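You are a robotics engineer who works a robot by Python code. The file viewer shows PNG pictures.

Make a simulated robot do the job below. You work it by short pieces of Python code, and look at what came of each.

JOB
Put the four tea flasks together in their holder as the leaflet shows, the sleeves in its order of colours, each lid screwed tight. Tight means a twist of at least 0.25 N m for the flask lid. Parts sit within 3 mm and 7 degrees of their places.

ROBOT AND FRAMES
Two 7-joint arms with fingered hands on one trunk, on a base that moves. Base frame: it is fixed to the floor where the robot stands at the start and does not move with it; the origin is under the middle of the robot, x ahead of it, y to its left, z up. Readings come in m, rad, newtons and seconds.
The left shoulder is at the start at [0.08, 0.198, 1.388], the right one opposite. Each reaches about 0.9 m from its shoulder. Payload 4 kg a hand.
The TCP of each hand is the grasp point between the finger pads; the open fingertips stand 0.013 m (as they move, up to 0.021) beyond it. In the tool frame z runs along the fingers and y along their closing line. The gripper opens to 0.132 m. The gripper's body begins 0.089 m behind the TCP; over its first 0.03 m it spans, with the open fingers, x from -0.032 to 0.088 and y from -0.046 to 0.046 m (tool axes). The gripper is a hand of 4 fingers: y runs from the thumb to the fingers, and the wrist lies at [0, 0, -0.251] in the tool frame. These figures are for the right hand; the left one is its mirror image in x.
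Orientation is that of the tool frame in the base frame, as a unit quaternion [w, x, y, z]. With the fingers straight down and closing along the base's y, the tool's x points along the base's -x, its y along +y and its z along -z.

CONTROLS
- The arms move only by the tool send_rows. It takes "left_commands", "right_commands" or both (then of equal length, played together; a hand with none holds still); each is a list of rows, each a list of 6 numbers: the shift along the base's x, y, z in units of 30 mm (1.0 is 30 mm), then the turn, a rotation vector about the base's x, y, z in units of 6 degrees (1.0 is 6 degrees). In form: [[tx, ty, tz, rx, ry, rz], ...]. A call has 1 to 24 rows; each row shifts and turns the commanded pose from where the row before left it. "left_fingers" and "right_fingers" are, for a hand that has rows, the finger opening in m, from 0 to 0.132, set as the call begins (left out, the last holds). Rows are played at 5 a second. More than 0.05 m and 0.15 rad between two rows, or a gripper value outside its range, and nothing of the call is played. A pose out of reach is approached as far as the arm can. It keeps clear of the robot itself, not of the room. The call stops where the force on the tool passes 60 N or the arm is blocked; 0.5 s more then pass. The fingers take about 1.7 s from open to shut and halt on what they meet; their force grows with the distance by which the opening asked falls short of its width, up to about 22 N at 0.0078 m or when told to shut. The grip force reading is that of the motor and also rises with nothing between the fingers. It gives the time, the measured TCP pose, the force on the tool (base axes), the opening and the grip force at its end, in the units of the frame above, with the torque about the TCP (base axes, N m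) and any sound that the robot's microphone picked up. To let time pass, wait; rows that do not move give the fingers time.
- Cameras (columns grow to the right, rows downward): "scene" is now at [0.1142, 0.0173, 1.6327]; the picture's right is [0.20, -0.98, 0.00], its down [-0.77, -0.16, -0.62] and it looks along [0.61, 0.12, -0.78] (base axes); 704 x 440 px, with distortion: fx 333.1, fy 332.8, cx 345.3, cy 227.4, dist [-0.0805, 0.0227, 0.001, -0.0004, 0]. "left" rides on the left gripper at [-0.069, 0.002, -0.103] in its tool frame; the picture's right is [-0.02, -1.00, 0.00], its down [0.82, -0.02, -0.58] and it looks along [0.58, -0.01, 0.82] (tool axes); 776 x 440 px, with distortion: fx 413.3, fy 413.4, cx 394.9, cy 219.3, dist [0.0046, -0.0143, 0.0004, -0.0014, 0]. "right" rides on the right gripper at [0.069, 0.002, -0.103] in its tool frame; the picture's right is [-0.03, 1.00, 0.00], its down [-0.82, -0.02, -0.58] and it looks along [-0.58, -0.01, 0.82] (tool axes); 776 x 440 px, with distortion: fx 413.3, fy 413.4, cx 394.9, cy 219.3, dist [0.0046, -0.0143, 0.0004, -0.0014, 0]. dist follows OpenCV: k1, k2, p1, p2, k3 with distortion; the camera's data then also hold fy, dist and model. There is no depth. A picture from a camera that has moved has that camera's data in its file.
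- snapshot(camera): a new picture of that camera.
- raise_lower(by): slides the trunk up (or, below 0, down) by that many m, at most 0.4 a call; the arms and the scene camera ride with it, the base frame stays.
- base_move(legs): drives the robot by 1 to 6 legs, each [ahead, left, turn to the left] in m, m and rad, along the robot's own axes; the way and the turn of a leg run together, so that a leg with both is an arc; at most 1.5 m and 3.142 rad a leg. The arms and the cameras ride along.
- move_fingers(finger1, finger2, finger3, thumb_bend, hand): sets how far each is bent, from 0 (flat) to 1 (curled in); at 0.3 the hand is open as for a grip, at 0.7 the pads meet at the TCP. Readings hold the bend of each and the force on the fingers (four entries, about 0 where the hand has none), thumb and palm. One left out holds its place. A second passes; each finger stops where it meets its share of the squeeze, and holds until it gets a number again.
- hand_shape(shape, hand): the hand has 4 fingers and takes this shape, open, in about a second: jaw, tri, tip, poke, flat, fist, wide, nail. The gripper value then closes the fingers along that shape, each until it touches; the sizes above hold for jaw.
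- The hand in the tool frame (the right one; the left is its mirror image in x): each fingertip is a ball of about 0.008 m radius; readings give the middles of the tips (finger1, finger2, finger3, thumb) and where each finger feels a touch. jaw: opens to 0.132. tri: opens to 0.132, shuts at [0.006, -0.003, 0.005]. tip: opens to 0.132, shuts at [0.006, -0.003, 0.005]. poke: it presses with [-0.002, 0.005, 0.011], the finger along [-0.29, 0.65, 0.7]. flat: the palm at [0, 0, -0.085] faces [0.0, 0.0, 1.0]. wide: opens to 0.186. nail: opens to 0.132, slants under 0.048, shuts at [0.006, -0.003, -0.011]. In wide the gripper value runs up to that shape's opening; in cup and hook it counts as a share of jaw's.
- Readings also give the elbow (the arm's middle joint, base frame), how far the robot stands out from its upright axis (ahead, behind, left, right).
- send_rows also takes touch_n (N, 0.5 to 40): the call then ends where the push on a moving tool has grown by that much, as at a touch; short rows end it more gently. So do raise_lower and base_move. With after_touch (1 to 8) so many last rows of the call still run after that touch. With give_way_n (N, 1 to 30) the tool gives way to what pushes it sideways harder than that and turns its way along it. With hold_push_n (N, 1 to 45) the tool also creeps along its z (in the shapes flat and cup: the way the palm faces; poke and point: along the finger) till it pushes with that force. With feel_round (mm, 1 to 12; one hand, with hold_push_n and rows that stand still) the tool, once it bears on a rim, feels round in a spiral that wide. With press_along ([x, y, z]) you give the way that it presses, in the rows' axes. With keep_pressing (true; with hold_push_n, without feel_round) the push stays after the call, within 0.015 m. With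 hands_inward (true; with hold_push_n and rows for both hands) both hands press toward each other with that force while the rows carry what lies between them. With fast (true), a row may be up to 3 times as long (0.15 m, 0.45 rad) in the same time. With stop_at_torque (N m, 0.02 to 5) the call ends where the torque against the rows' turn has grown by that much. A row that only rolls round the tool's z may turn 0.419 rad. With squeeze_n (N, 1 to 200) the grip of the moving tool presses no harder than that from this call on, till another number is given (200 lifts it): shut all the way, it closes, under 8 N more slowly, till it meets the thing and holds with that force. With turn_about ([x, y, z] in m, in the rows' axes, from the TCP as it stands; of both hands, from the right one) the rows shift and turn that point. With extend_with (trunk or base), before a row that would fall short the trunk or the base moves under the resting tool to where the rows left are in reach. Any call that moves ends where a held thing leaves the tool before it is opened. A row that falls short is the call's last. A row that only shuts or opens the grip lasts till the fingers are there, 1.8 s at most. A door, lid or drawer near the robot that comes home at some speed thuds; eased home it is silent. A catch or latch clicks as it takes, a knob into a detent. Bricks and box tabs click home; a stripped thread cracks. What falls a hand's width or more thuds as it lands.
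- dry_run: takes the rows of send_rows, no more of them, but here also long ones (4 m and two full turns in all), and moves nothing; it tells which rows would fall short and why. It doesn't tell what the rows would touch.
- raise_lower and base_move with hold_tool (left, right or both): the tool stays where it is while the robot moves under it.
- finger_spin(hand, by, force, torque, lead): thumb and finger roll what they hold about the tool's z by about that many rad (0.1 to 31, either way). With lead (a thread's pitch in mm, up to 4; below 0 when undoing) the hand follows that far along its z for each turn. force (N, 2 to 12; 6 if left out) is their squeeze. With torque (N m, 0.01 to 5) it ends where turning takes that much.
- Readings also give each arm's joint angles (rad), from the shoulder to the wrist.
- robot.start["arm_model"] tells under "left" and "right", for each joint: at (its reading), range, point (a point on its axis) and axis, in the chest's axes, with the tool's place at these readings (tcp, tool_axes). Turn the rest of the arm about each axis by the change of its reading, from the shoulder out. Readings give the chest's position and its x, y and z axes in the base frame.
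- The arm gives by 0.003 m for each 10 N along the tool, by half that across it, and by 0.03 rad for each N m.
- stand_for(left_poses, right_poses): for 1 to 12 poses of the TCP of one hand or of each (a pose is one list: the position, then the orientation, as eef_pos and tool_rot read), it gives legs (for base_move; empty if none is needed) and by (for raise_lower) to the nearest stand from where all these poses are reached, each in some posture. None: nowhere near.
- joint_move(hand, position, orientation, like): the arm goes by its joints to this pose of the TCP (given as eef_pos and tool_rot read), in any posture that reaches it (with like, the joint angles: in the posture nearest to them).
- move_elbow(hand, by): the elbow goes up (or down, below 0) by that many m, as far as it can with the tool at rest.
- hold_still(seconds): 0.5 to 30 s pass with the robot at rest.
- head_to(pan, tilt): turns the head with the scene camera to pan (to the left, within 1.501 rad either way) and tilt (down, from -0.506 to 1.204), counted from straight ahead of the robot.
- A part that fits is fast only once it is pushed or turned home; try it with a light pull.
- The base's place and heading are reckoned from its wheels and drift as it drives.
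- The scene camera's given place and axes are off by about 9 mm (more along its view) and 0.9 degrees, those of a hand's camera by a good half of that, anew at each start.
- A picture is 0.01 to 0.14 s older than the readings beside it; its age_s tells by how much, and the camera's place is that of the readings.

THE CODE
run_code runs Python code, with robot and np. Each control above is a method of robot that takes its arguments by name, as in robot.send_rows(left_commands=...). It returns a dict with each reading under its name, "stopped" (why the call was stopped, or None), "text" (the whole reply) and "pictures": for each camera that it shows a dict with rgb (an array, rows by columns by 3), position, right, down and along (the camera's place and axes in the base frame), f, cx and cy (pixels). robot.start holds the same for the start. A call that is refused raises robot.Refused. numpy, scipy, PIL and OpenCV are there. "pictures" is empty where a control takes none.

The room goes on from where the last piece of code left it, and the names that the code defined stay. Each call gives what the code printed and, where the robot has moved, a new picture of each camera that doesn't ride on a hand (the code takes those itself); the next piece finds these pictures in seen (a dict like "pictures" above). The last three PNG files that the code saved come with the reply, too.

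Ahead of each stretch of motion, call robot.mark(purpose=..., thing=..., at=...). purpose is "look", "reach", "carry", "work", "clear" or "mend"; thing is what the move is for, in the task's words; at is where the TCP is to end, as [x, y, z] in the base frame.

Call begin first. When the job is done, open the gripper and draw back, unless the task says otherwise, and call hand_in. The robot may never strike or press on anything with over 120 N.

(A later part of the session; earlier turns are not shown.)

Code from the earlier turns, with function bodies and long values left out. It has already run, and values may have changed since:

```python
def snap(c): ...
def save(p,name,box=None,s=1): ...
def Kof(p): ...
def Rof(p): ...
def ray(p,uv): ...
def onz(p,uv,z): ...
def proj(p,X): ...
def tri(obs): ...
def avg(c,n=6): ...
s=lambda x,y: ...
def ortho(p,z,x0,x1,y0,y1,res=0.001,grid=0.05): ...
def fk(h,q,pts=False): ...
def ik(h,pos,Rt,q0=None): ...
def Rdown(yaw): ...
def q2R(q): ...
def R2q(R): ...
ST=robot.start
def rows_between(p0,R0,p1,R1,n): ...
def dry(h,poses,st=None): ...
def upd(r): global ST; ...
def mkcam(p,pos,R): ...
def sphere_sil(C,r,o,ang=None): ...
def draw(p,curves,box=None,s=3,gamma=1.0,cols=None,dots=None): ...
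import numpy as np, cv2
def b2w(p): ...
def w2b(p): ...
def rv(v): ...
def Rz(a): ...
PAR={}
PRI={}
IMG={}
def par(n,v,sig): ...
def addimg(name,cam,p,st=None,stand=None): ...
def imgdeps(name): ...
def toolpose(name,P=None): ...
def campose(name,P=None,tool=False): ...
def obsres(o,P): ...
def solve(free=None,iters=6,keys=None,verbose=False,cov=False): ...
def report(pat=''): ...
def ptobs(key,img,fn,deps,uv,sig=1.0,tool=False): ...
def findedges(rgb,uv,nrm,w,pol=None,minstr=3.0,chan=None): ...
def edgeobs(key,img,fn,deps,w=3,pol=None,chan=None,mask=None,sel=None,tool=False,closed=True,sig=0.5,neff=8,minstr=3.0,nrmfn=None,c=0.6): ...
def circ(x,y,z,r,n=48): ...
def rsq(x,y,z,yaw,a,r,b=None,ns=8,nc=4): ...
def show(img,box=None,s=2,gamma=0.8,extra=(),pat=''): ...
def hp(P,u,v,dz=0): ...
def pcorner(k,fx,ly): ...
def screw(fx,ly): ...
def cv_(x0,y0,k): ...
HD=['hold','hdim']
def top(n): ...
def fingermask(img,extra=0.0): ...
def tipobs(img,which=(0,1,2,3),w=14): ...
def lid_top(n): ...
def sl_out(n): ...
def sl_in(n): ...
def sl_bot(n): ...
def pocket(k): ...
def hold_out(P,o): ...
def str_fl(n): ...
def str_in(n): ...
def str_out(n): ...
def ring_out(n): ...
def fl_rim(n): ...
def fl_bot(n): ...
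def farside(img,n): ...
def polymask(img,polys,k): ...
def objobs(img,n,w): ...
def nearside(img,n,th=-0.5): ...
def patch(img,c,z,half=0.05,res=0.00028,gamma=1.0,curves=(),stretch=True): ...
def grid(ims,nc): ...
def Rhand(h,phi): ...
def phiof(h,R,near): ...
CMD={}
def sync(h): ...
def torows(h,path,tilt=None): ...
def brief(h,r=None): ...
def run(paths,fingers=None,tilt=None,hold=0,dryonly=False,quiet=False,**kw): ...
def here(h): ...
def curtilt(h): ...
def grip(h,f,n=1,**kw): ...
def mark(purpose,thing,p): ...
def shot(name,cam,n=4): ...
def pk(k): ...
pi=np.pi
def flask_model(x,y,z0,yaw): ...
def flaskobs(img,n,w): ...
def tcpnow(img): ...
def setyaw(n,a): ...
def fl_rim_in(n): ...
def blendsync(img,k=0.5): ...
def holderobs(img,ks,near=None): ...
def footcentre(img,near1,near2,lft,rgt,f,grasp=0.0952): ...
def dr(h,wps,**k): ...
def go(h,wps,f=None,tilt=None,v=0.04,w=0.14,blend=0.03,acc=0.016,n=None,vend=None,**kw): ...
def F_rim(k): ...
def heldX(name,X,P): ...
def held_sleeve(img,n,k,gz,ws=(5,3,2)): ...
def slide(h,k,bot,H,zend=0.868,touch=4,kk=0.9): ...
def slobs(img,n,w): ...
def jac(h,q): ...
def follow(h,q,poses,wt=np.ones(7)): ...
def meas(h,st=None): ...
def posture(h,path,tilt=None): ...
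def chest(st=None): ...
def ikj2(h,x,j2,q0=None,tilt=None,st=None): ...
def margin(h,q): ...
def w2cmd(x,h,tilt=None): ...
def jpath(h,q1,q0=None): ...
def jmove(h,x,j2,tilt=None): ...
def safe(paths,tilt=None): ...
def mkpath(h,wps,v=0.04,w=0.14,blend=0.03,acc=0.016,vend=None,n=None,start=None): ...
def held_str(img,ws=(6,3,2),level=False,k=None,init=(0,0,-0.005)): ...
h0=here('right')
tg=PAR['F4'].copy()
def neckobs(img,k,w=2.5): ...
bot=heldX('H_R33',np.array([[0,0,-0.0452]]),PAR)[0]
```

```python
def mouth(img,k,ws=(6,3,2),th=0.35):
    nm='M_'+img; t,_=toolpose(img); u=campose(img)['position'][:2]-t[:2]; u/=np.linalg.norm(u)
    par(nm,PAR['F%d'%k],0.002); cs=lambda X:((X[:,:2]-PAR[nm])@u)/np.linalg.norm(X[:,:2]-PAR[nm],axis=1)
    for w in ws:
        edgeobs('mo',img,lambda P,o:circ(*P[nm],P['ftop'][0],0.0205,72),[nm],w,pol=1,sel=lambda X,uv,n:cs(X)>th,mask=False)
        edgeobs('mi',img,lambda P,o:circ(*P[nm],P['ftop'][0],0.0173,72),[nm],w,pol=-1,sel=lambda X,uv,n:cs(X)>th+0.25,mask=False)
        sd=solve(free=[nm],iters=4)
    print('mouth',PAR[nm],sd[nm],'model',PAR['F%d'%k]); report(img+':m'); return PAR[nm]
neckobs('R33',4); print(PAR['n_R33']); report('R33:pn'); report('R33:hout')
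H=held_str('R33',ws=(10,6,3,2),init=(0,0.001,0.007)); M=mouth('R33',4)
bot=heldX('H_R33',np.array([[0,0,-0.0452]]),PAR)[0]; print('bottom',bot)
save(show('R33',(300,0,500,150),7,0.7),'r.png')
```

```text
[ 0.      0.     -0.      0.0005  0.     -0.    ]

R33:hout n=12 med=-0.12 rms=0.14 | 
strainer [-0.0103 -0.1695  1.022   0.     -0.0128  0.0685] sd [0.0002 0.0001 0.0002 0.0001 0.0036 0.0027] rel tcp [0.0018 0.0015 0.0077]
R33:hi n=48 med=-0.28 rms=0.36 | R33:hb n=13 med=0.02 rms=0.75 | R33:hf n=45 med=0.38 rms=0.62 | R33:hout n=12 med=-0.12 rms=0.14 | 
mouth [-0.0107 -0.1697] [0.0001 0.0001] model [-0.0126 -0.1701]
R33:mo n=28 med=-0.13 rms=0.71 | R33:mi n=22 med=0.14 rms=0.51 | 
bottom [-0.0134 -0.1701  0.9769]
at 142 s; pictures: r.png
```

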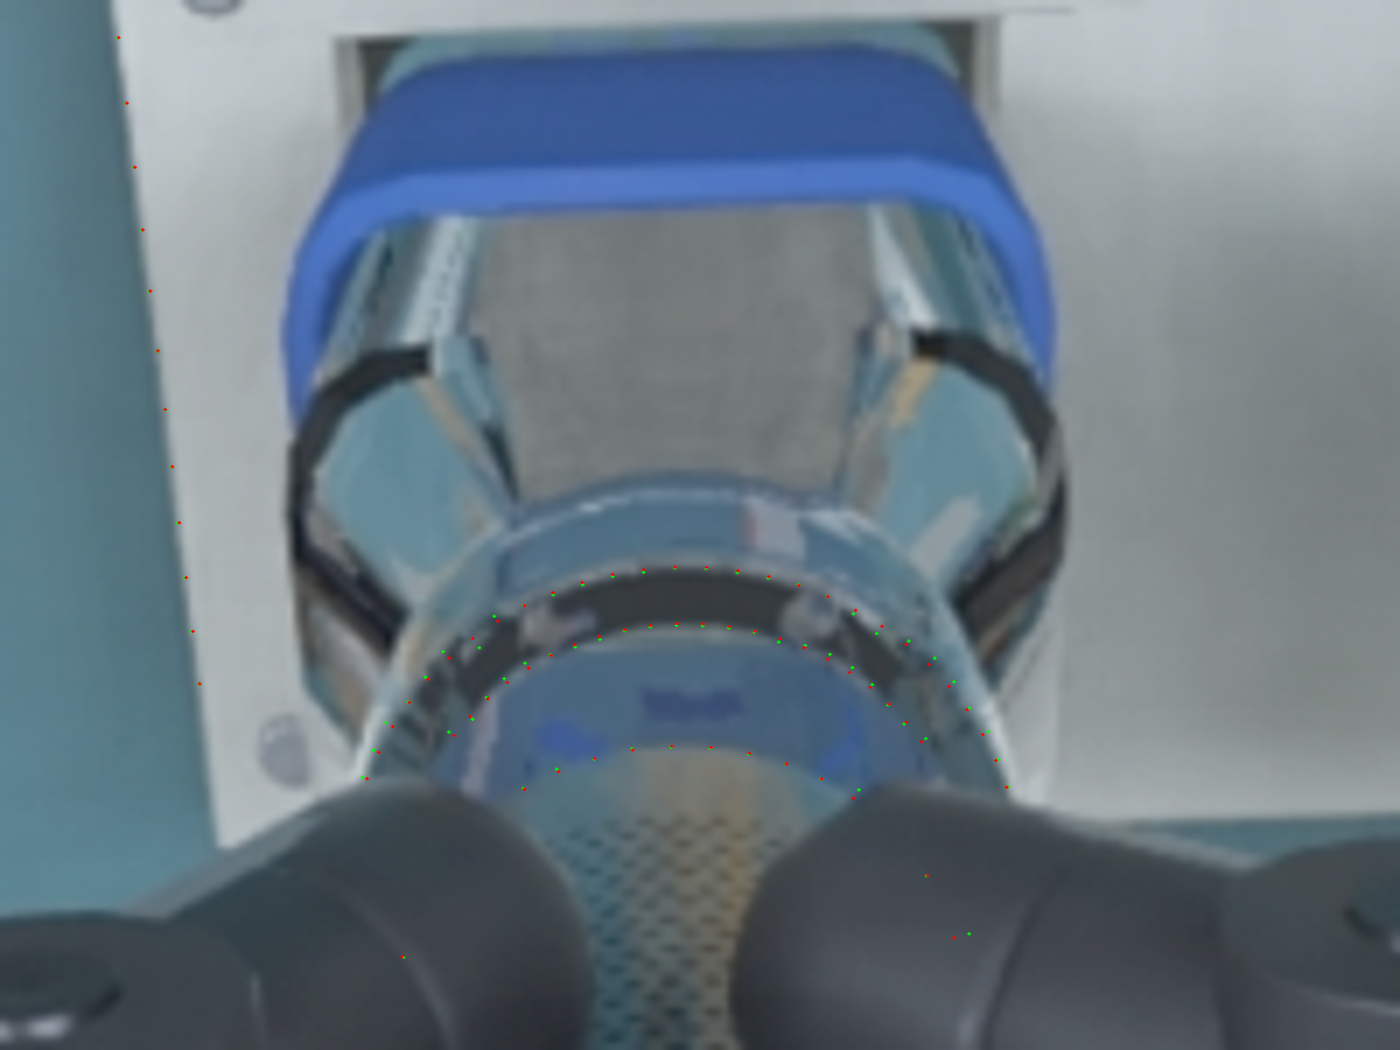

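```python
def aim(h,img,H,M):
    t,R=toolpose(img); Rfix=rv([-H[4],-H[5],0]); axis=t+Rfix@(H[:3]-t); d=M-axis[:2]
    tl=curtilt(h)+[-H[4],-H[5],0]; tl[2]=0; print('corr',d,'tilt',tl,'z dev',t[2]-here(h)[2]); return d,tl,t[2]-here(h)[2]
def lower(h,d,tl,z1,zend,step=0.005,**kw):
    h0=here(h); tg=h0[:2]+d
    path=np.array([[*(h0[:2]+d*u),h0[2]+(z1-h0[2])*u,h0[3]] for u in (0.3,0.65,0.9,1.0)]+[[*tg,z,h0[3]] for z in np.linspace(z1,zend,int(np.ceil((z1-zend)/step))+1)[1:]])
    safe({h:path},{h:tl})
    rows,E=torows(h,path[:4],tl); rows+=[[0,0,float((path[i][2]-path[i-1][2])/0.03),0,0,0] for i in range(4,len(path))]; E['p']=path[-1][:3].copy()
    r=upd(robot.send_rows(**{h+'_commands':rows},**kw)); CMD[h]=E; brief(h)
    if r['stopped']: CMD[h]['p'][2]=meas(h)[0][2]
    return r
d,tl,dz=aim('right','R33',H,M)
mark('carry','strainer',[*M,0.971])
r=lower('right',d,tl,1.003,0.971-dz,touch_n=3)
shot('R34','right'); save(show('R34',(220,0,580,300),4,0.7),'r.png')
```

```text
corr [ 0.0002 -0.0002] tilt [ 0.0128 -0.0685  0.    ] z dev 0.00031484541544046785
right t=145.2 stop=stopped in row 11 (right hand): the force on the tool changed by as much as was asked; the commanded pose now lies on the row's line, as far along as the tool got pos [-0.0108 -0.1701  0.9728] phi 3.137 err mm [1.7 0.1 2.1] rot [-0.001 -0.003 -0.004] F [-1.5 -0.5 -0.9] T [-0.05  0.03  0.03] gap 0.0128 grip 5.5 ff [4.3, 4.0, 3.6, 0.0, 2.7, 0.0] q [0.059, 0.136, 0.962, 0.803, 2.311, 2.311, 0.67] chestz 1.3709
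   >> right_touch: [[0.0126, 0.0086, 0.0019], [-0.0137, 0.0107, 0.0022], [-0.0141, -0.0079, 0.0035], [0.014, -0.0071, 0.0018]]
   >> right joints allow a turn about the tool's z of: [2.443, -3.84]
   >> stopped in row 11 (right hand): the force on the tool changed by as much as was asked; the commanded pose now lies on the row's line, as far along as the tool got
at 145 s; pictures: scene, r.png
```

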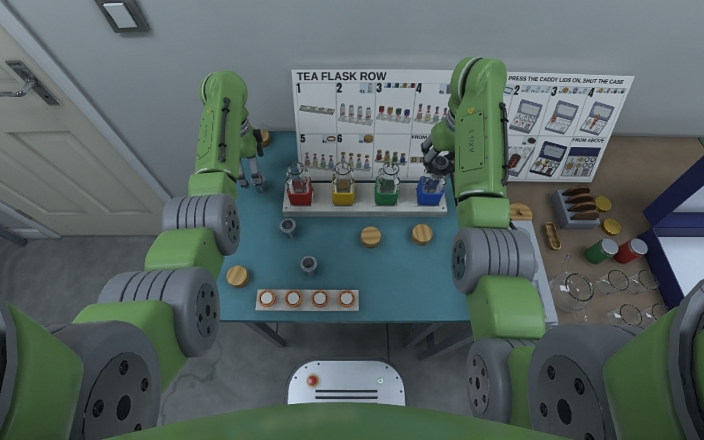

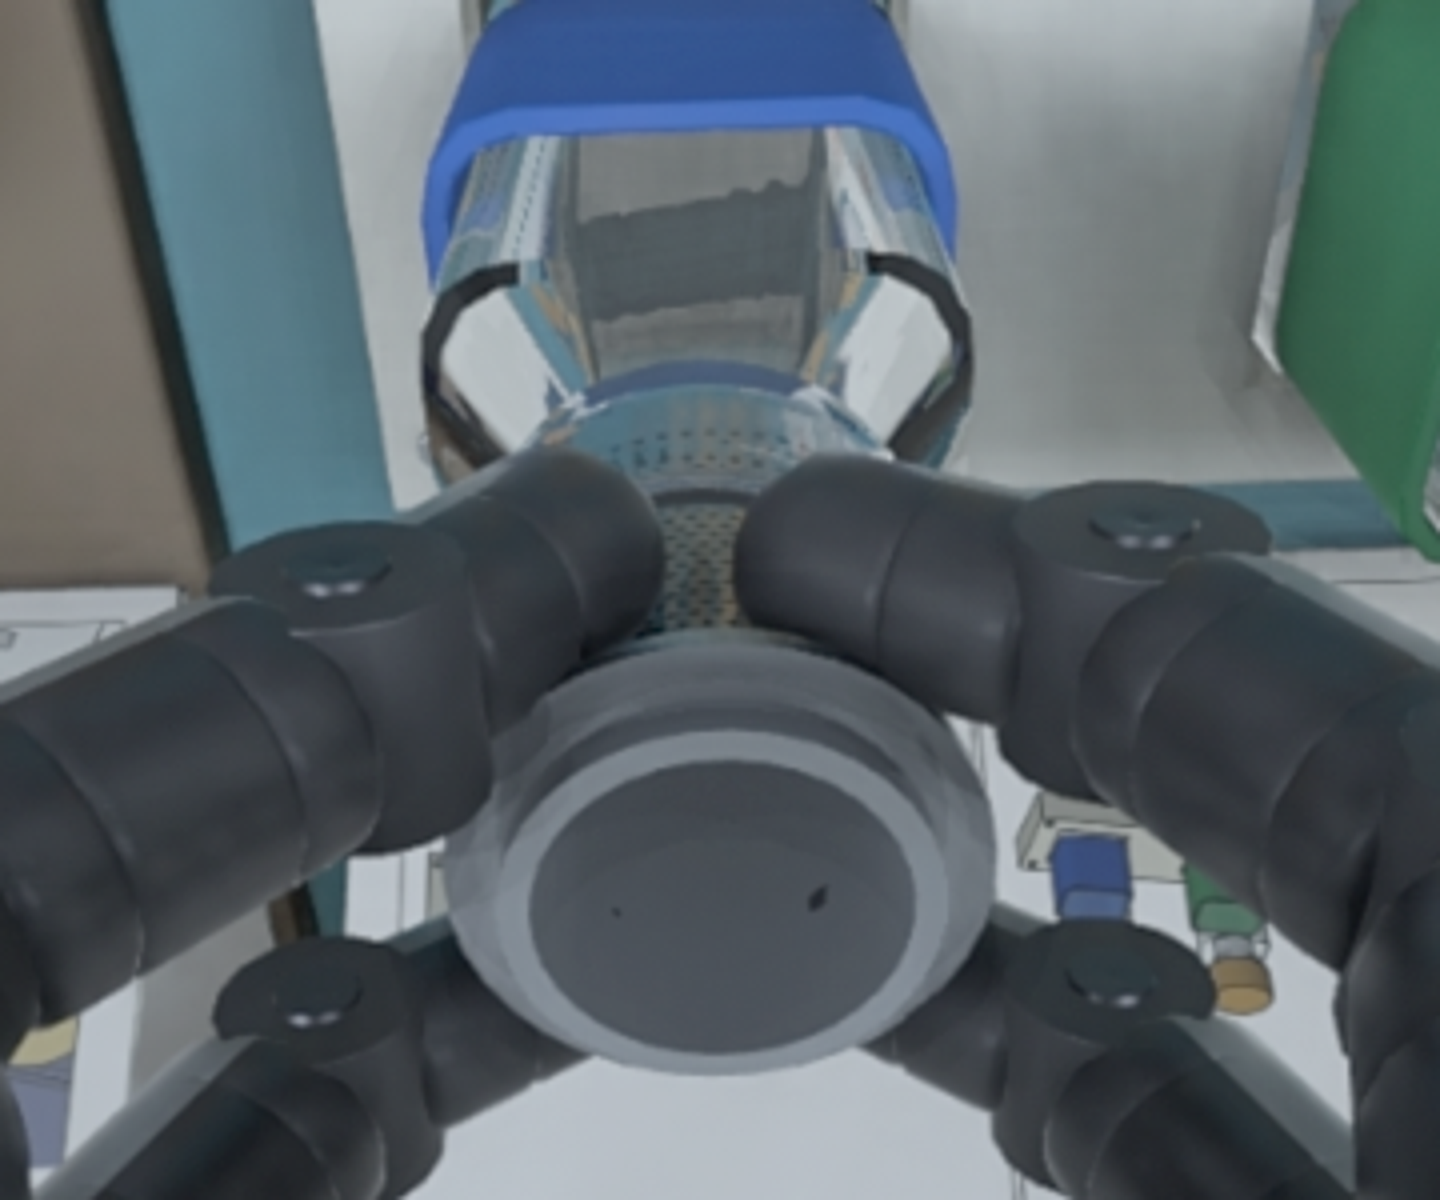

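```python
mark('clear','strainer',here('right'))
grip('right',0.05)
shot('R35','right'); t,_=toolpose('R35')
H=held_str('R35',ws=(8,4,2),init=(*(M-t[:2]),0.957-t[2]))
save(show('R35',(220,0,580,300),4,0.7),'r.png')
```

```text
right t=146.6 stop=None pos [-0.0107 -0.1701  0.973 ] phi 3.137 err mm [1.8 0.1 0.2] rot [-0.001 -0.005 -0.004] F [-0.5  1.   0.2] T [-0.    0.01  0.01] gap 0.0504 grip 0.0 ff [0.0, 0.0, 0.0, 0.0, 0.0, 0.0] q [0.059, 0.134, 0.962, 0.805, 2.313, 2.309, 0.672] chestz 1.371
   >> left_mean force: [-0.18, -0.02, -0.18]
   >> right_mean force: [-0.28, 0.14, 0.07]
   >> right joints allow a turn about the tool's z of: [2.443, -3.84]
strainer [-0.0116 -0.1698  0.9614  0.     -0.004   0.0209] sd [0.0002 0.0001 0.0003 0.0001 0.0041 0.0032] rel tcp [-0.0007 -0.0001 -0.0118]
R35:hf n=48 med=-0.17 rms=1.03 | R35:hi n=48 med=0.07 rms=0.29 | R35:hb n=19 med=-0.04 rms=1.13 |
at 147 s; pictures: scene, r.png
```

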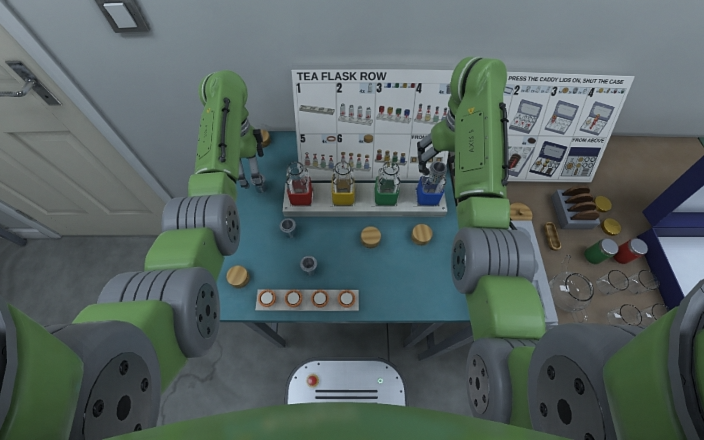

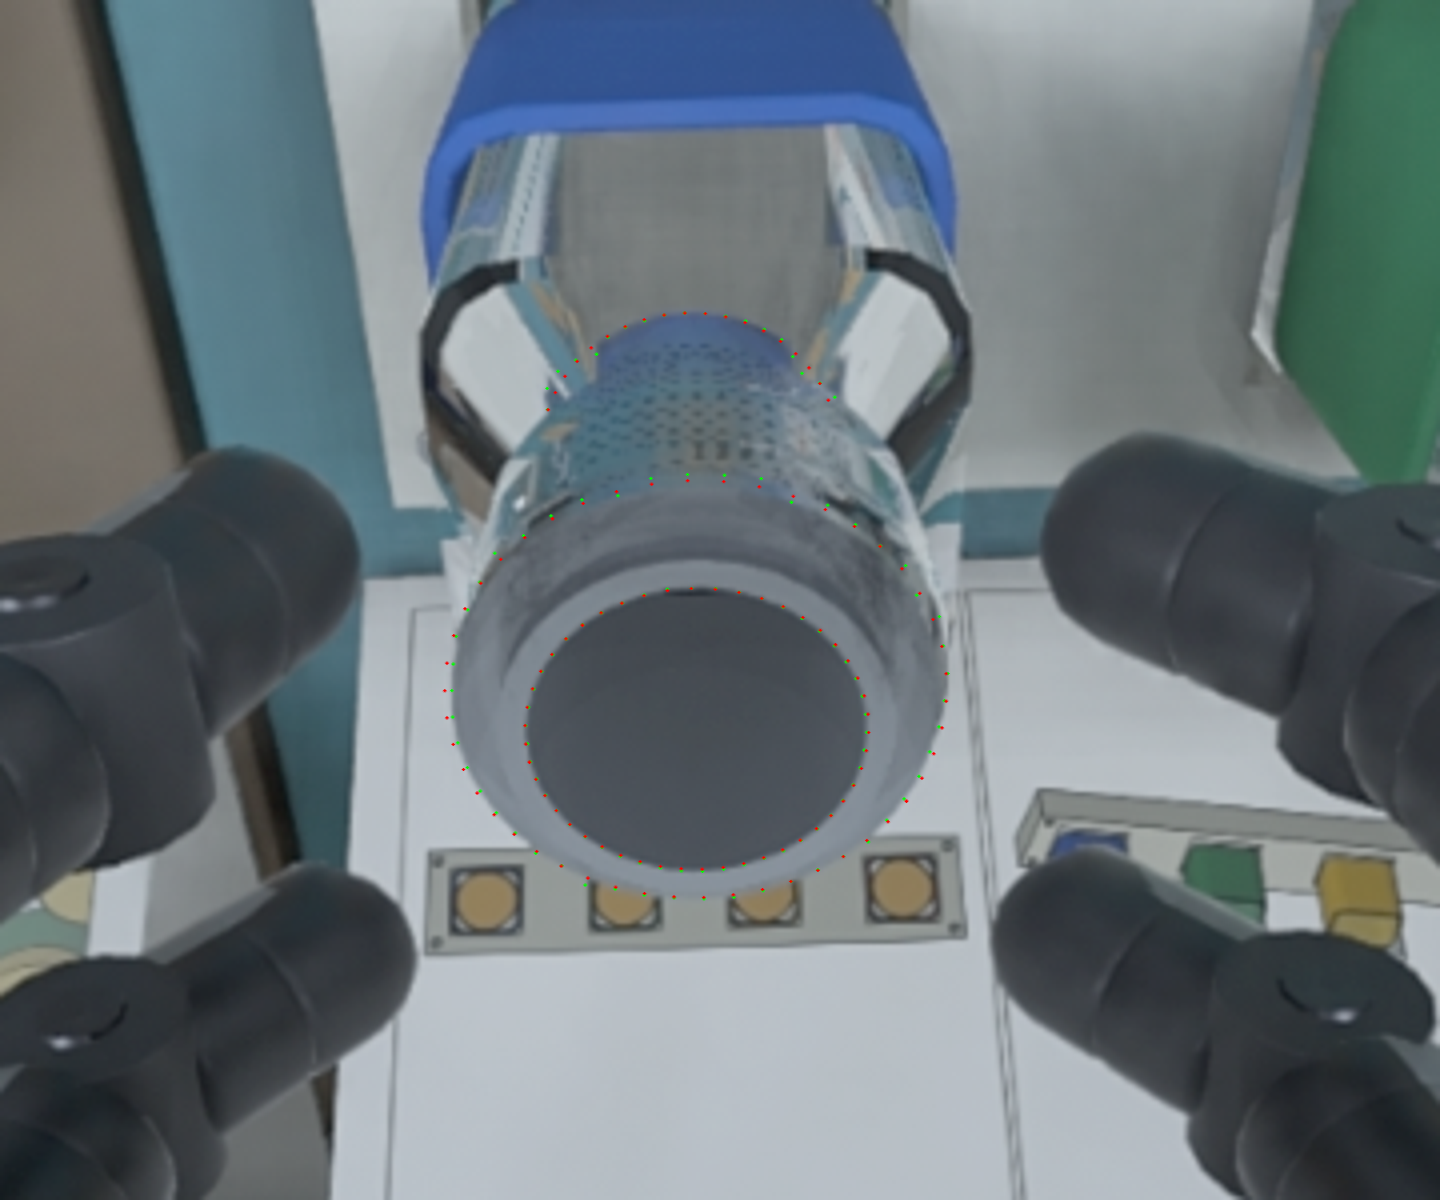

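```python
par('rim',[0.959,0.020,0.017],np.array([.005,.002,.002]))
for k in (1,2,3,4): par('G%d'%k,pk(k)[:2],0.001)
def rimobs(img,k,w,near=True,far=True,mask=None):
    o=campose(img)['position']; c=PAR['G%d'%k]; u=o[:2]-c; u/=np.linalg.norm(u); cs=lambda X:((X[:,:2]-c)@u)/np.linalg.norm(X[:,:2]-c,axis=1)
    fo=lambda P,o:circ(*P['G%d'%k],P['rim'][0],P['rim'][1],72); fi=lambda P,o:circ(*P['G%d'%k],P['rim'][0],P['rim'][2],72); dp=['G%d'%k,'rim']
    edgeobs('ro%d'%k,img,fo,dp,w,pol=1,sel=lambda X,uv,n:(near&(cs(X)>0.6))|(far&(cs(X)<0.1)&(cs(X)>-0.85)),mask=mask,minstr=6)
    edgeobs('ri%d'%k,img,fi,dp,w,pol=-1,sel=lambda X,uv,n:(near&(cs(X)>0.6))|(far&(cs(X)<0.1)&(cs(X)>-0.85)),mask=mask,minstr=6)
for w in (4,3,2):
    rimobs('R10',4,w); rimobs('R33',4,w,far=False,mask=False); rimobs('R27',4,w,near=False,mask=False); rimobs('R6',3,w*2,mask=False); rimobs('L19',2,w); rimobs('L23',3,w,mask=False); rimobs('L29',3,w,near=False,mask=False); rimobs('L19',1,w,near=False,mask=False)
    sd=solve(free=['rim','G1','G2','G3','G4','n_R10','n_R33','n_R6'],iters=4)
print(PAR['rim'],sd['rim'],[PAR['G%d'%k] for k in (1,2,3,4)]); report(':ro'); report(':ri')
save(grid([show('R10',(310,220,440,330),5,0.7,pat=':r'),show('R6',(280,230,520,420),2.8,0.7,pat=':r'),show('L19',(0,70,150,200),4.2,0.7,pat=':r'),show('L23',(340,300,460,400),5,0.7,pat=':r')],2),'r.png')
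```

```text
[0.9576 0.0204 0.0172] [0.0002 0.     0.    ] [array([-0.0125,  0.1761]), array([-0.0124,  0.0596]), array([-0.012 , -0.0538]), array([-0.0115, -0.1698])]
R10:ro4 n=46 med=-0.08 rms=0.31 | R33:ro4 n=21 med=0.45 rms=0.83 | R27:ro4 n=18 med=1.36 rms=1.63 | R6:ro3 n=46 med=-0.13 rms=1.39 | L19:ro2 n=20 med=-0.29 rms=1.30 | L23:ro3 n=43 med=0.26 rms=0.58 | L29:ro3 n=22 med=-0.11 rms=0.72 | L19:ro1 n=19 med=-0.05 rms=0.57 | 
S0:ring2 n=35 med=-0.32 rms=0.38 | S0:ring3 n=48 med=-0.32 rms=0.34 | S0:ring4 n=48 med=-0.23 rms=0.29 | S1:ring1 n=48 med=-0.13 rms=0.16 | S1:ring2 n=48 med=-0.05 rms=0.12 | S1:ring3 n=48 med=-0.09 rms=0.12 | S1:ring4 n=48 med=-0.03 rms=0.09 | S2:ring1 n=48 med=0.03 rms=0.11 | S2:ring2 n=48 med=-0.01 rms=0.07 | S2:ring3 n=48 med=0.02 rms=0.12 | S2:ring4 n=48 med=0.03 rms=0.12 | L1:ring1 n=25 med=0.18 rms=0.61 | L2:ring1 n=25 med=0.02 rms=0.59 | S3:ring1 n=48 med=0.01 rms=0.13 | S3:ring2 n=48 med=0.02 rms=0.10 | S3:ring3 n=48 med=0.04 rms=0.11 | S3:ring4 n=48 med=0.04 rms=0.11 | L14:ring3 n=21 med=0.33 rms=0.72 | L14:ring4 n=26 med=0.10 rms=1.01 | S25:ring1 n=48 med=-0.15 rms=0.17 | S25:ring2 n=48 med=-0.06 rms=0.13 | S25:ring3 n=48 med=-0.08 rms=0.12 | S25:ring4 n=48 med=-0.07 rms=0.12 | R10:ri4 n=46 med=-0.24 rms=0.45 | R33:ri4 n=19 med=0.47 rms=0.62 | R27:ri4 n=24 med=1.26 rms=1.63 | R6:ri3 n=46 med=-0.02 rms=0.83 | L19:ri2 n=25 med=-0.50 rms=1.31 | L23:ri3 n=47 med=-0.17 rms=0.80 | L29:ri3 n=24 med=-0.21 rms=0.67 | L19:ri1 n=25 med=-0.04 rms=0.66 |
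at 147 s; pictures: r.png
```

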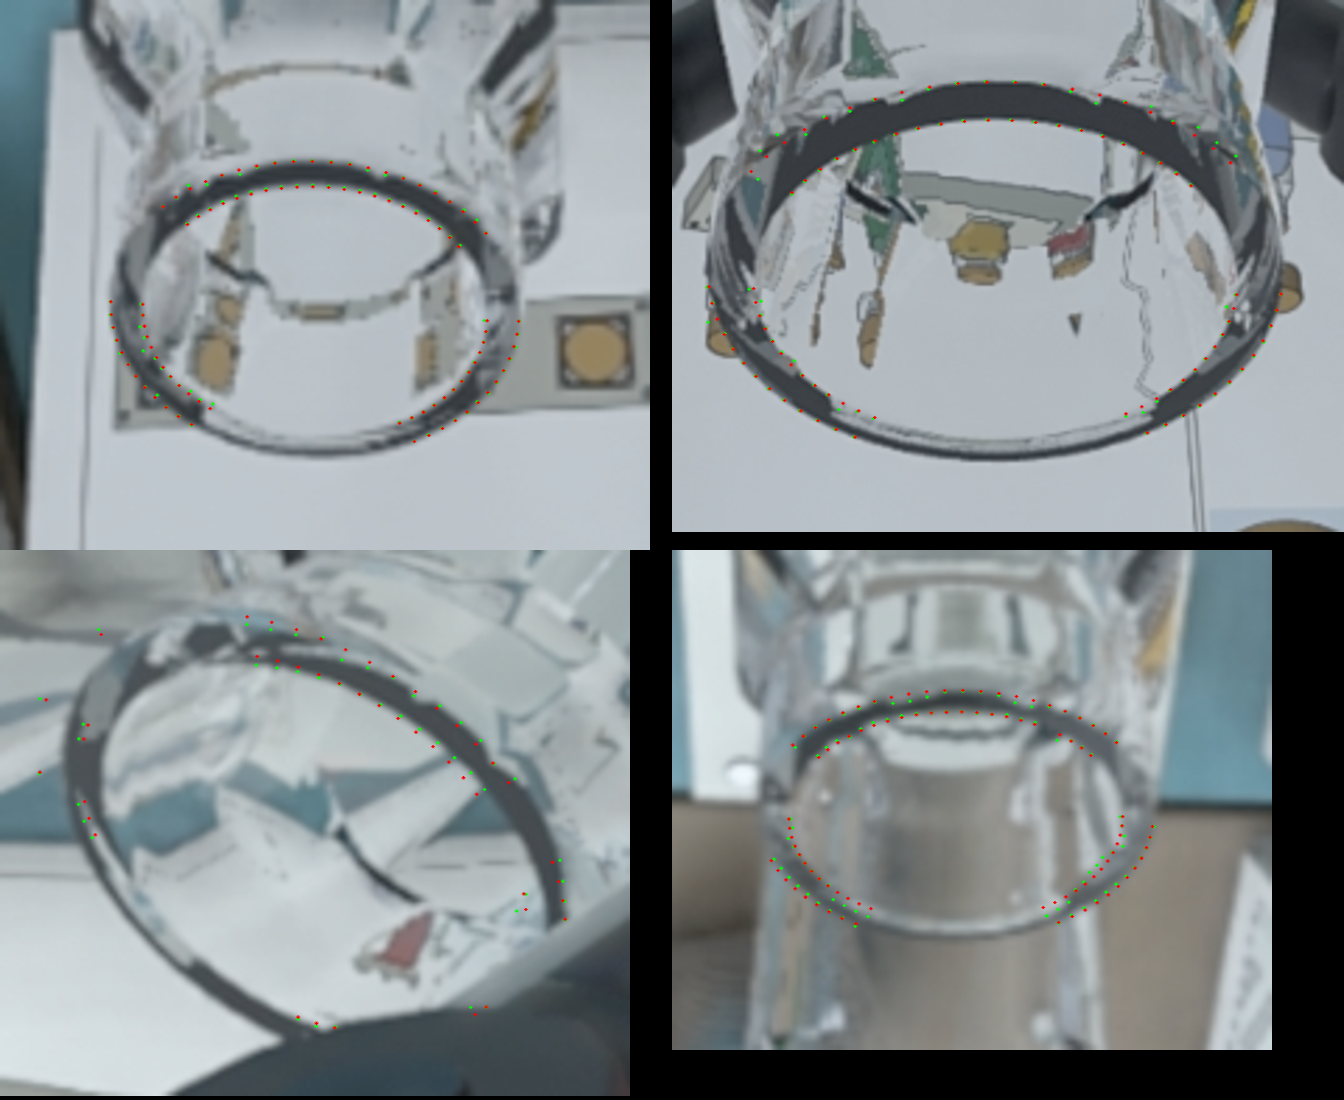

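```python
PAR['ftop'][0]=0.9578; PRI['ftop']=(np.array([0.9578]),np.array([0.0003]))
for k in (1,2,3,4): PAR['F%d'%k][:]=0.5*(PAR['G%d'%k]+pk(k)[:2])
for w in (3,2): objobs('L31','str1',w); sd=solve(free=['str1','n_L31'],iters=2)
blendsync('L31',0.8); T1=PAR['str1'].copy(); ZB=0.8398; r0=here('right'); l0=here('left'); print(T1)
pr=mkpath('right',[(*r0[:2],1.0,r0[3]),(-0.14,-0.13,0.99,pi)],blend=0.02,v=0.03)
pl=mkpath('left',[(*T1,0.88,l0[3]),(*T1,ZB,l0[3])],v=0.012,blend=0.01)
safe({'left':pl,'right':pr})
mark('reach','strainer',[*T1,ZB])
run({'left':pl,'right':pr},{'left':0.05})
grip('left',0.0,squeeze_n=7)
shot('L36','left'); shot('R36','right'); IMG['L36']['mask']=None; H=held_str('L36',ws=(10,6,3,2),init=(0,0,0.007)); blendsync('L36',0.5)
t,_=toolpose('R36'); H4=held_str('R36',ws=(4,2),level=True,init=(*(PAR['F4']-t[:2]),0.960-t[2]))
save(show('L36',(220,0,580,300),4,0.7),'l.png'); save(show('R36',(200,200,500,440),4.5,0.7),'r.png')
```

```text
tcp [0.0378 0.3007 0.895 ] dev mm [2.4 1.  0. ]
[0.0353 0.2997]
left t=148.8 stop=None pos [0.0352 0.3001 0.8409] phi -4.597 err mm [-0.1  0.5  1.1] rot [ 0.004 -0.001  0.001] F [ 0.3 -0.1 -0.7] T [-0.01 -0.01 -0.02] gap 0.0488 grip 0.2 ff [0.0, 0.0, 0.0, 0.1, 0.0, 0.0] q [0.086, 0.682, 0.129, 0.689, 0.56, -1.803, -2.548] chestz 1.3718
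   >> left joints allow a turn about the tool's z of: [0.349, -5.585]
   >> right joints allow a turn about the tool's z of: [2.618, -3.665]
right t=148.8 stop=None pos [-0.1399 -0.129   0.9893] phi 3.144 err mm [ 0.1  1.  -0.7] rot [-0.002 -0.006  0.002] F [-0.3 -0.1  0.3] T [-0.01 -0.    0.01] gap 0.0503 grip 0.1 ff [0.1, 0.1, 0.0, 0.0, 0.1, 0.0] q [-0.042, -0.449, 1.388, 1.052, 2.056, 2.623, 0.525] chestz 1.3718
   >> left joints allow a turn about the tool's z of: [0.349, -5.585]
   >> right joints allow a turn about the tool's z of: [2.618, -3.665]
left t=150.7 stop=None pos [0.0352 0.3002 0.8408] phi -4.597 err mm [-0.2  0.6  1. ] rot [ 0.004 -0.001  0.001] F [-0.3 -0.8  0.6] T [-0.01 -0.    0.04] gap 0.0055 grip 6.9 ff [4.9, 6.7, 6.1, 0.1, 4.0, 0.0] q [0.086, 0.681, 0.129, 0.689, 0.56, -1.803, -2.548] chestz 1.3718
   >> left_mean force: [-0.18, 0.1, 0.09]
   >> left_touch: [[-0.013, 0.0107, 0.0051], [0.014, 0.0128, 0.0033], [0.0142, -0.0066, 0.005], [-0.0146, -0.0056, 0.0005]]
   >> right_mean force: [-0.01, 0.19, -0.11]
   >> left joints allow a turn about the tool's z of: [0.349, -5.585]
strainer [ 0.0348  0.2983  0.8442  0.      0.0221 -0.0227] sd [0.0001 0.0002 0.0003 0.0001 0.0031 0.0049] rel tcp [-0.0002 -0.0017  0.004 ]
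L36:hf n=29 med=0.24 rms=1.17 | L36:hi n=17 med=-0.67 rms=1.35 | L36:hb n=11 med=-0.04 rms=1.19 | 
tcp [0.035  0.2999 0.8402] dev mm [-0.3  0.3  0.4]
strainer [-0.0119 -0.1702  0.9596  0.     -0.      0.    ] sd [0.0012 0.0003 0.0008 0.0001 0.0001 0.0001] rel tcp [ 0.1281 -0.0409 -0.0296]
R36:hf n=33 med=0.20 rms=1.11 | R36:hi n=48 med=-0.04 rms=0.10 |
at 151 s; pictures: scene, l.png, r.png
```

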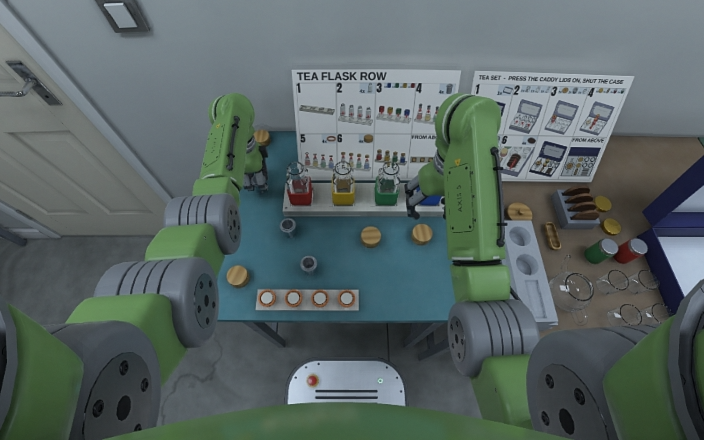

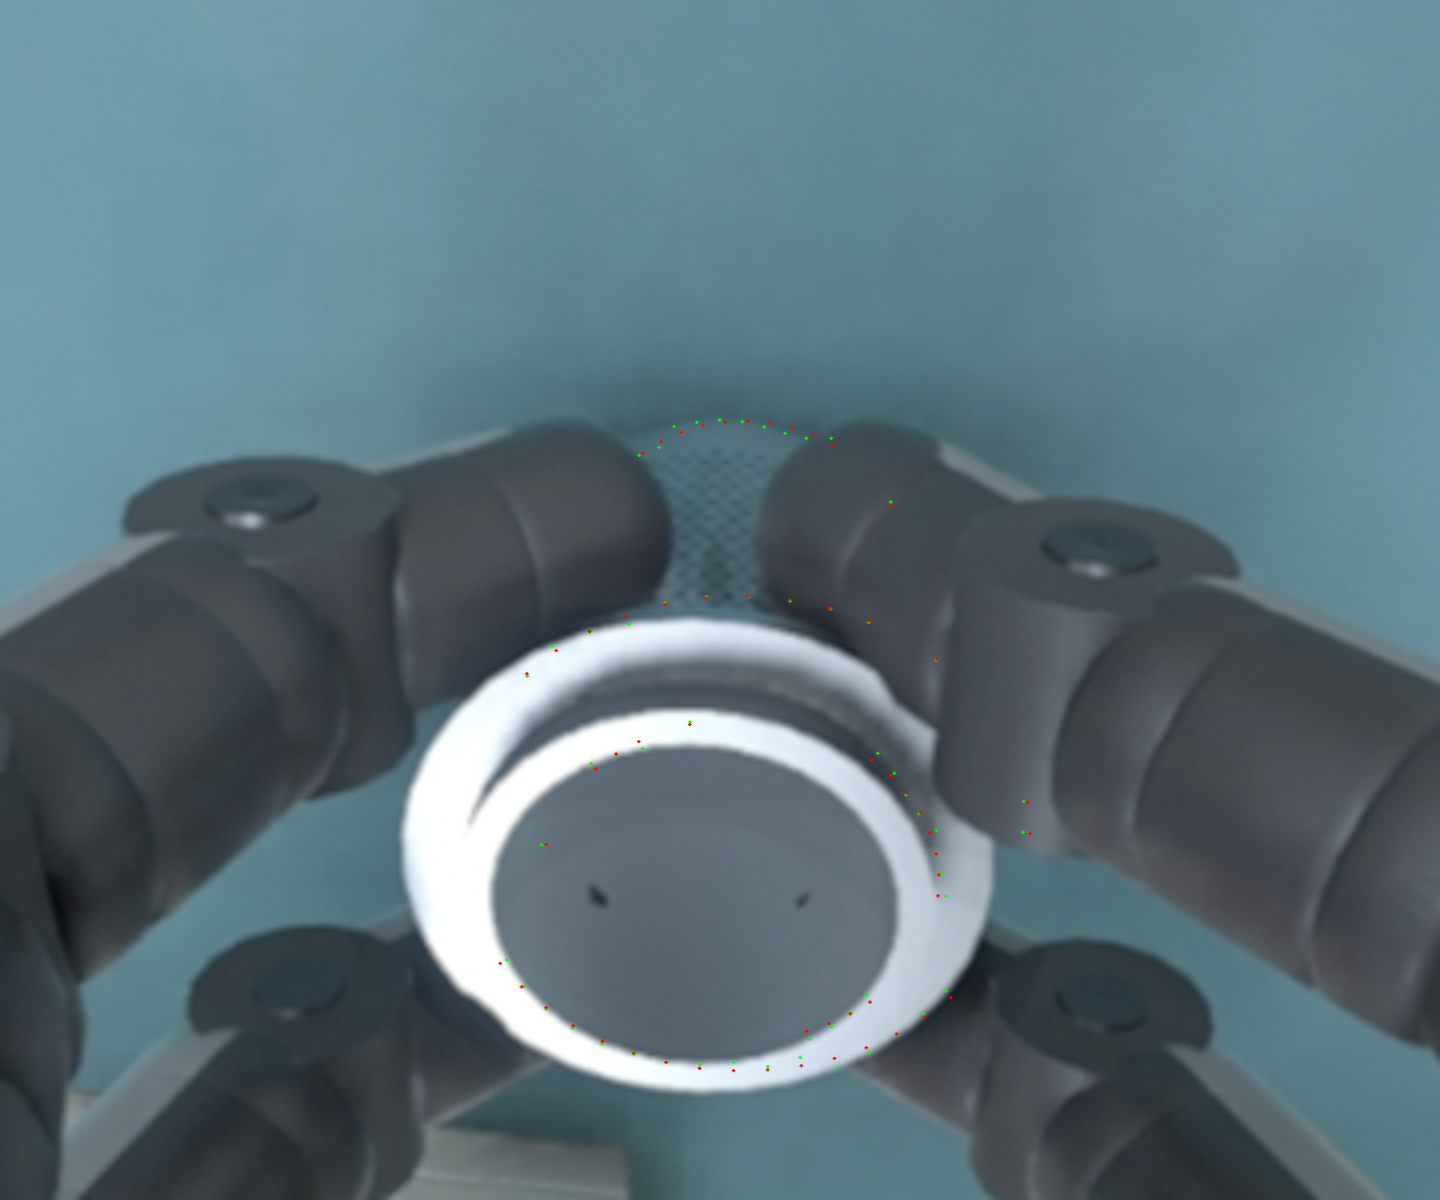

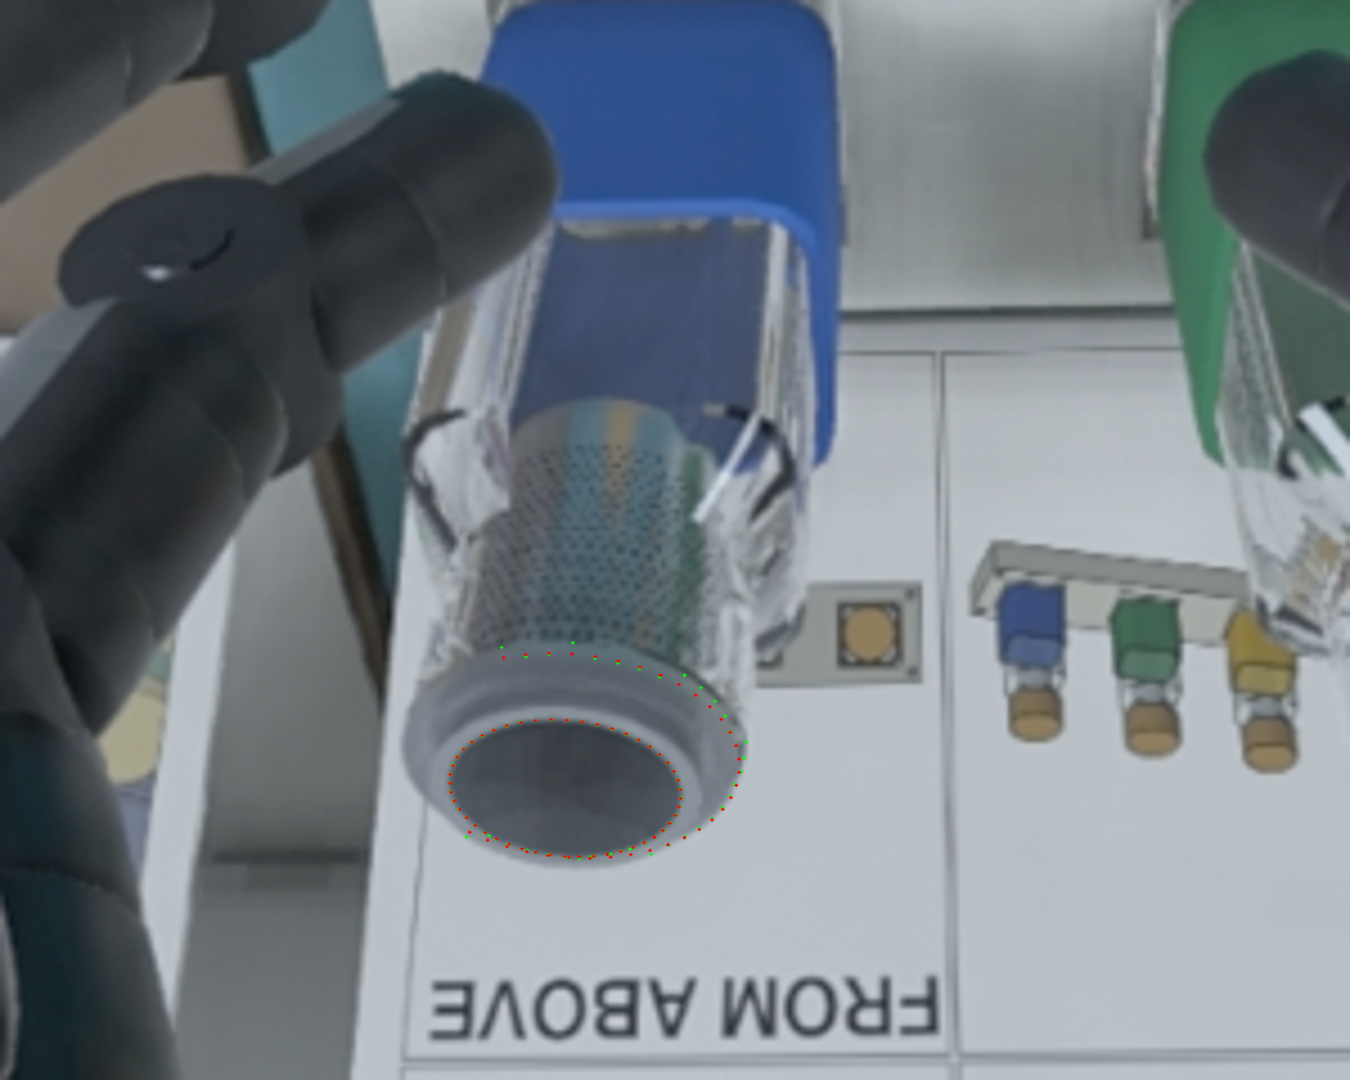

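```python
def tipmid(h,img):
    t,R=toolpose(img); return R@np.r_[0,np.mean([x[1] for x in IMG[img]['st'][h+'_fingertips']]),0]
def strfit(h,img,k):
    IMG[img]['mask']=None; o=tipmid(h,img); H=held_str(img,ws=(14,9,5,3,2),init=(o[0],o[1],0.0075)).copy()
    M=mouth(img,k,ws=(5,3,2)).copy(); print('bottom',heldX('H_'+img,np.array([[0,0,-0.0452]]),PAR)[0]); return H,M
h0=here('left'); tg=PAR['F1'].copy()
mark('carry','strainer',[*tg,1.008])
go('left',[(*h0[:2],1.025,h0[3]),(*tg,1.025,h0[3]),(*tg,1.008,h0[3])],blend=[0.045,0.01])
shot('L37','left'); H,M=strfit('left','L37',1)
save(show('L37',(220,0,580,300),4,0.7),'l.png')
```

```text
left t=153.9 stop=None pos [-0.0123  0.175   1.0053] phi -4.595 err mm [ 0.  -0.7 -2.7] rot [-0.003  0.002  0.003] F [0.5 0.3 0. ] T [-0.    0.01  0.02] gap 0.0046 grip 6.4 ff [6.4, 8.3, 8.2, 0.1, 5.8, 0.0] q [-0.147, 0.281, 0.887, 0.791, 1.037, -2.564, -1.843] chestz 1.3718
   >> left_touch: [[-0.0125, 0.0085, 0.0045], [0.014, 0.0123, 0.0036], [0.0146, -0.0054, 0.0046], [-0.0139, -0.005, -0.0012]]
   >> left joints allow a turn about the tool's z of: [1.396, -5.061]
strainer [-0.015   0.1736  1.0147  0.      0.0754 -0.0357] sd [0.0001 0.0001 0.0002 0.0001 0.0025 0.0038] rel tcp [-0.003  -0.002   0.0086]
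L37:hf n=45 med=0.16 rms=0.80 | L37:hi n=48 med=-0.00 rms=0.21 | L37:hb n=13 med=-0.06 rms=0.99 | 
mouth [-0.0119  0.176 ] [0.0001 0.0001] model [-0.0123  0.1757]
L37:mo n=26 med=0.18 rms=0.65 | L37:mi n=21 med=-0.08 rms=0.92 | 
bottom [-0.0133  0.1771  0.9696]
at 154 s; pictures: scene, l.png
```

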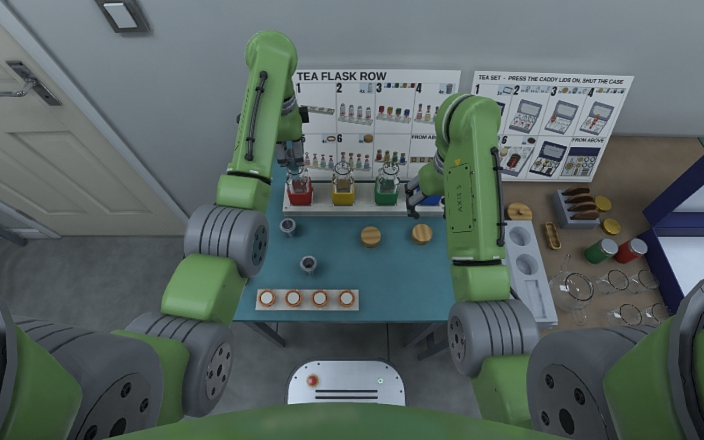

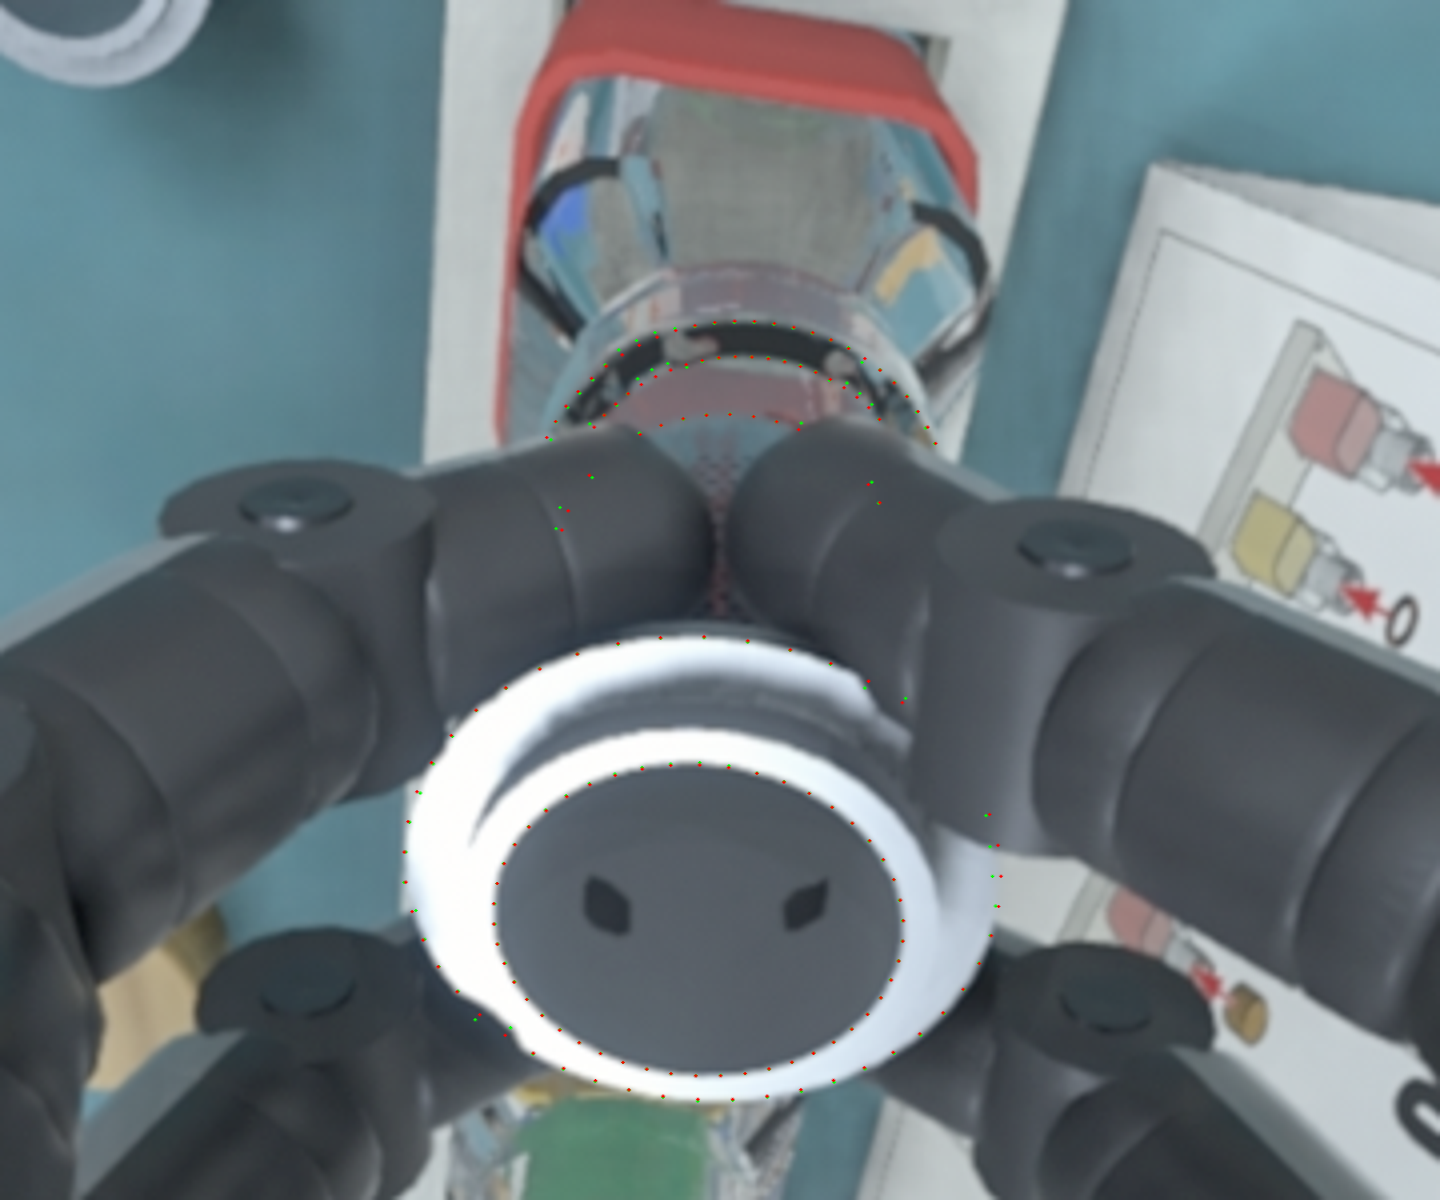

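```python
d,tl,dz=aim('left','L37',H,M)
mark('carry','strainer',[*M,0.9735])
r=lower('left',d,tl,1.002-dz,0.9735-dz,touch_n=3)
shot('L38','left'); z=toolpose('L38')[0][2]; print(z); a=show('L38',(260,0,540,300),2.6,0.7)
assert z<0.978
mark('clear','strainer',here('left'))
grip('left',0.05)
shot('L39','left'); t,_=toolpose('L39')
H=held_str('L39',ws=(8,4,2),level=True,init=(*(M-t[:2]),0.9595-t[2]))
save(np.hstack([a,show('L39',(260,0,540,300),2.6,0.7)]),'l.png')
```

```text
corr [0.0028 0.0017] tilt [-0.0754  0.0357  0.    ] z dev -0.0019372862149165115
left t=156.3 stop=None pos [-0.0095  0.1772  0.9755] phi -4.597 err mm [ 0.  -0.1  0.1] rot [ 0.001 -0.002 -0.001] F [ 0.1  0.  -0.3] T [ 0.01 -0.01  0.01] gap 0.0046 grip 6.5 ff [6.6, 9.2, 9.3, 0.0, 6.6, 0.0] q [-0.106, 0.318, 0.778, 0.789, 1.033, -2.457, -1.943] chestz 1.3718
   >> left_touch: [[-0.0128, 0.0092, 0.0036], [0.0143, 0.0108, 0.0028], [0.0146, -0.0055, 0.0056], [-0.014, -0.0059, -0.001]]
   >> left joints allow a turn about the tool's z of: [1.222, -5.236]
0.9752703413434928
left t=157.9 stop=None pos [-0.0096  0.1772  0.9753] phi -4.597 err mm [-0.1 -0.1 -0.1] rot [ 0.002 -0.003 -0.001] F [0.2 0.2 0.4] T [0.01 0.03 0.  ] gap 0.051 grip 0.1 ff [0.0, 0.0, 0.0, 0.1, 0.1, 0.0] q [-0.106, 0.318, 0.778, 0.789, 1.033, -2.456, -1.943] chestz 1.3718
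   >> left_mean force: [0.03, 0.13, -0.13]
   >> right_mean force: [-0.01, 0.06, 0.24]
   >> left joints allow a turn about the tool's z of: [1.222, -5.236]
strainer [-0.0117  0.1743  0.9595  0.      0.      0.    ] sd [0.0001 0.0002 0.0003 0.0001 0.0001 0.0001] rel tcp [-0.002  -0.0025 -0.0156]
L39:hf n=48 med=0.05 rms=0.33 | L39:hi n=48 med=-0.04 rms=0.12 |
at 158 s; pictures: scene, l.png
```

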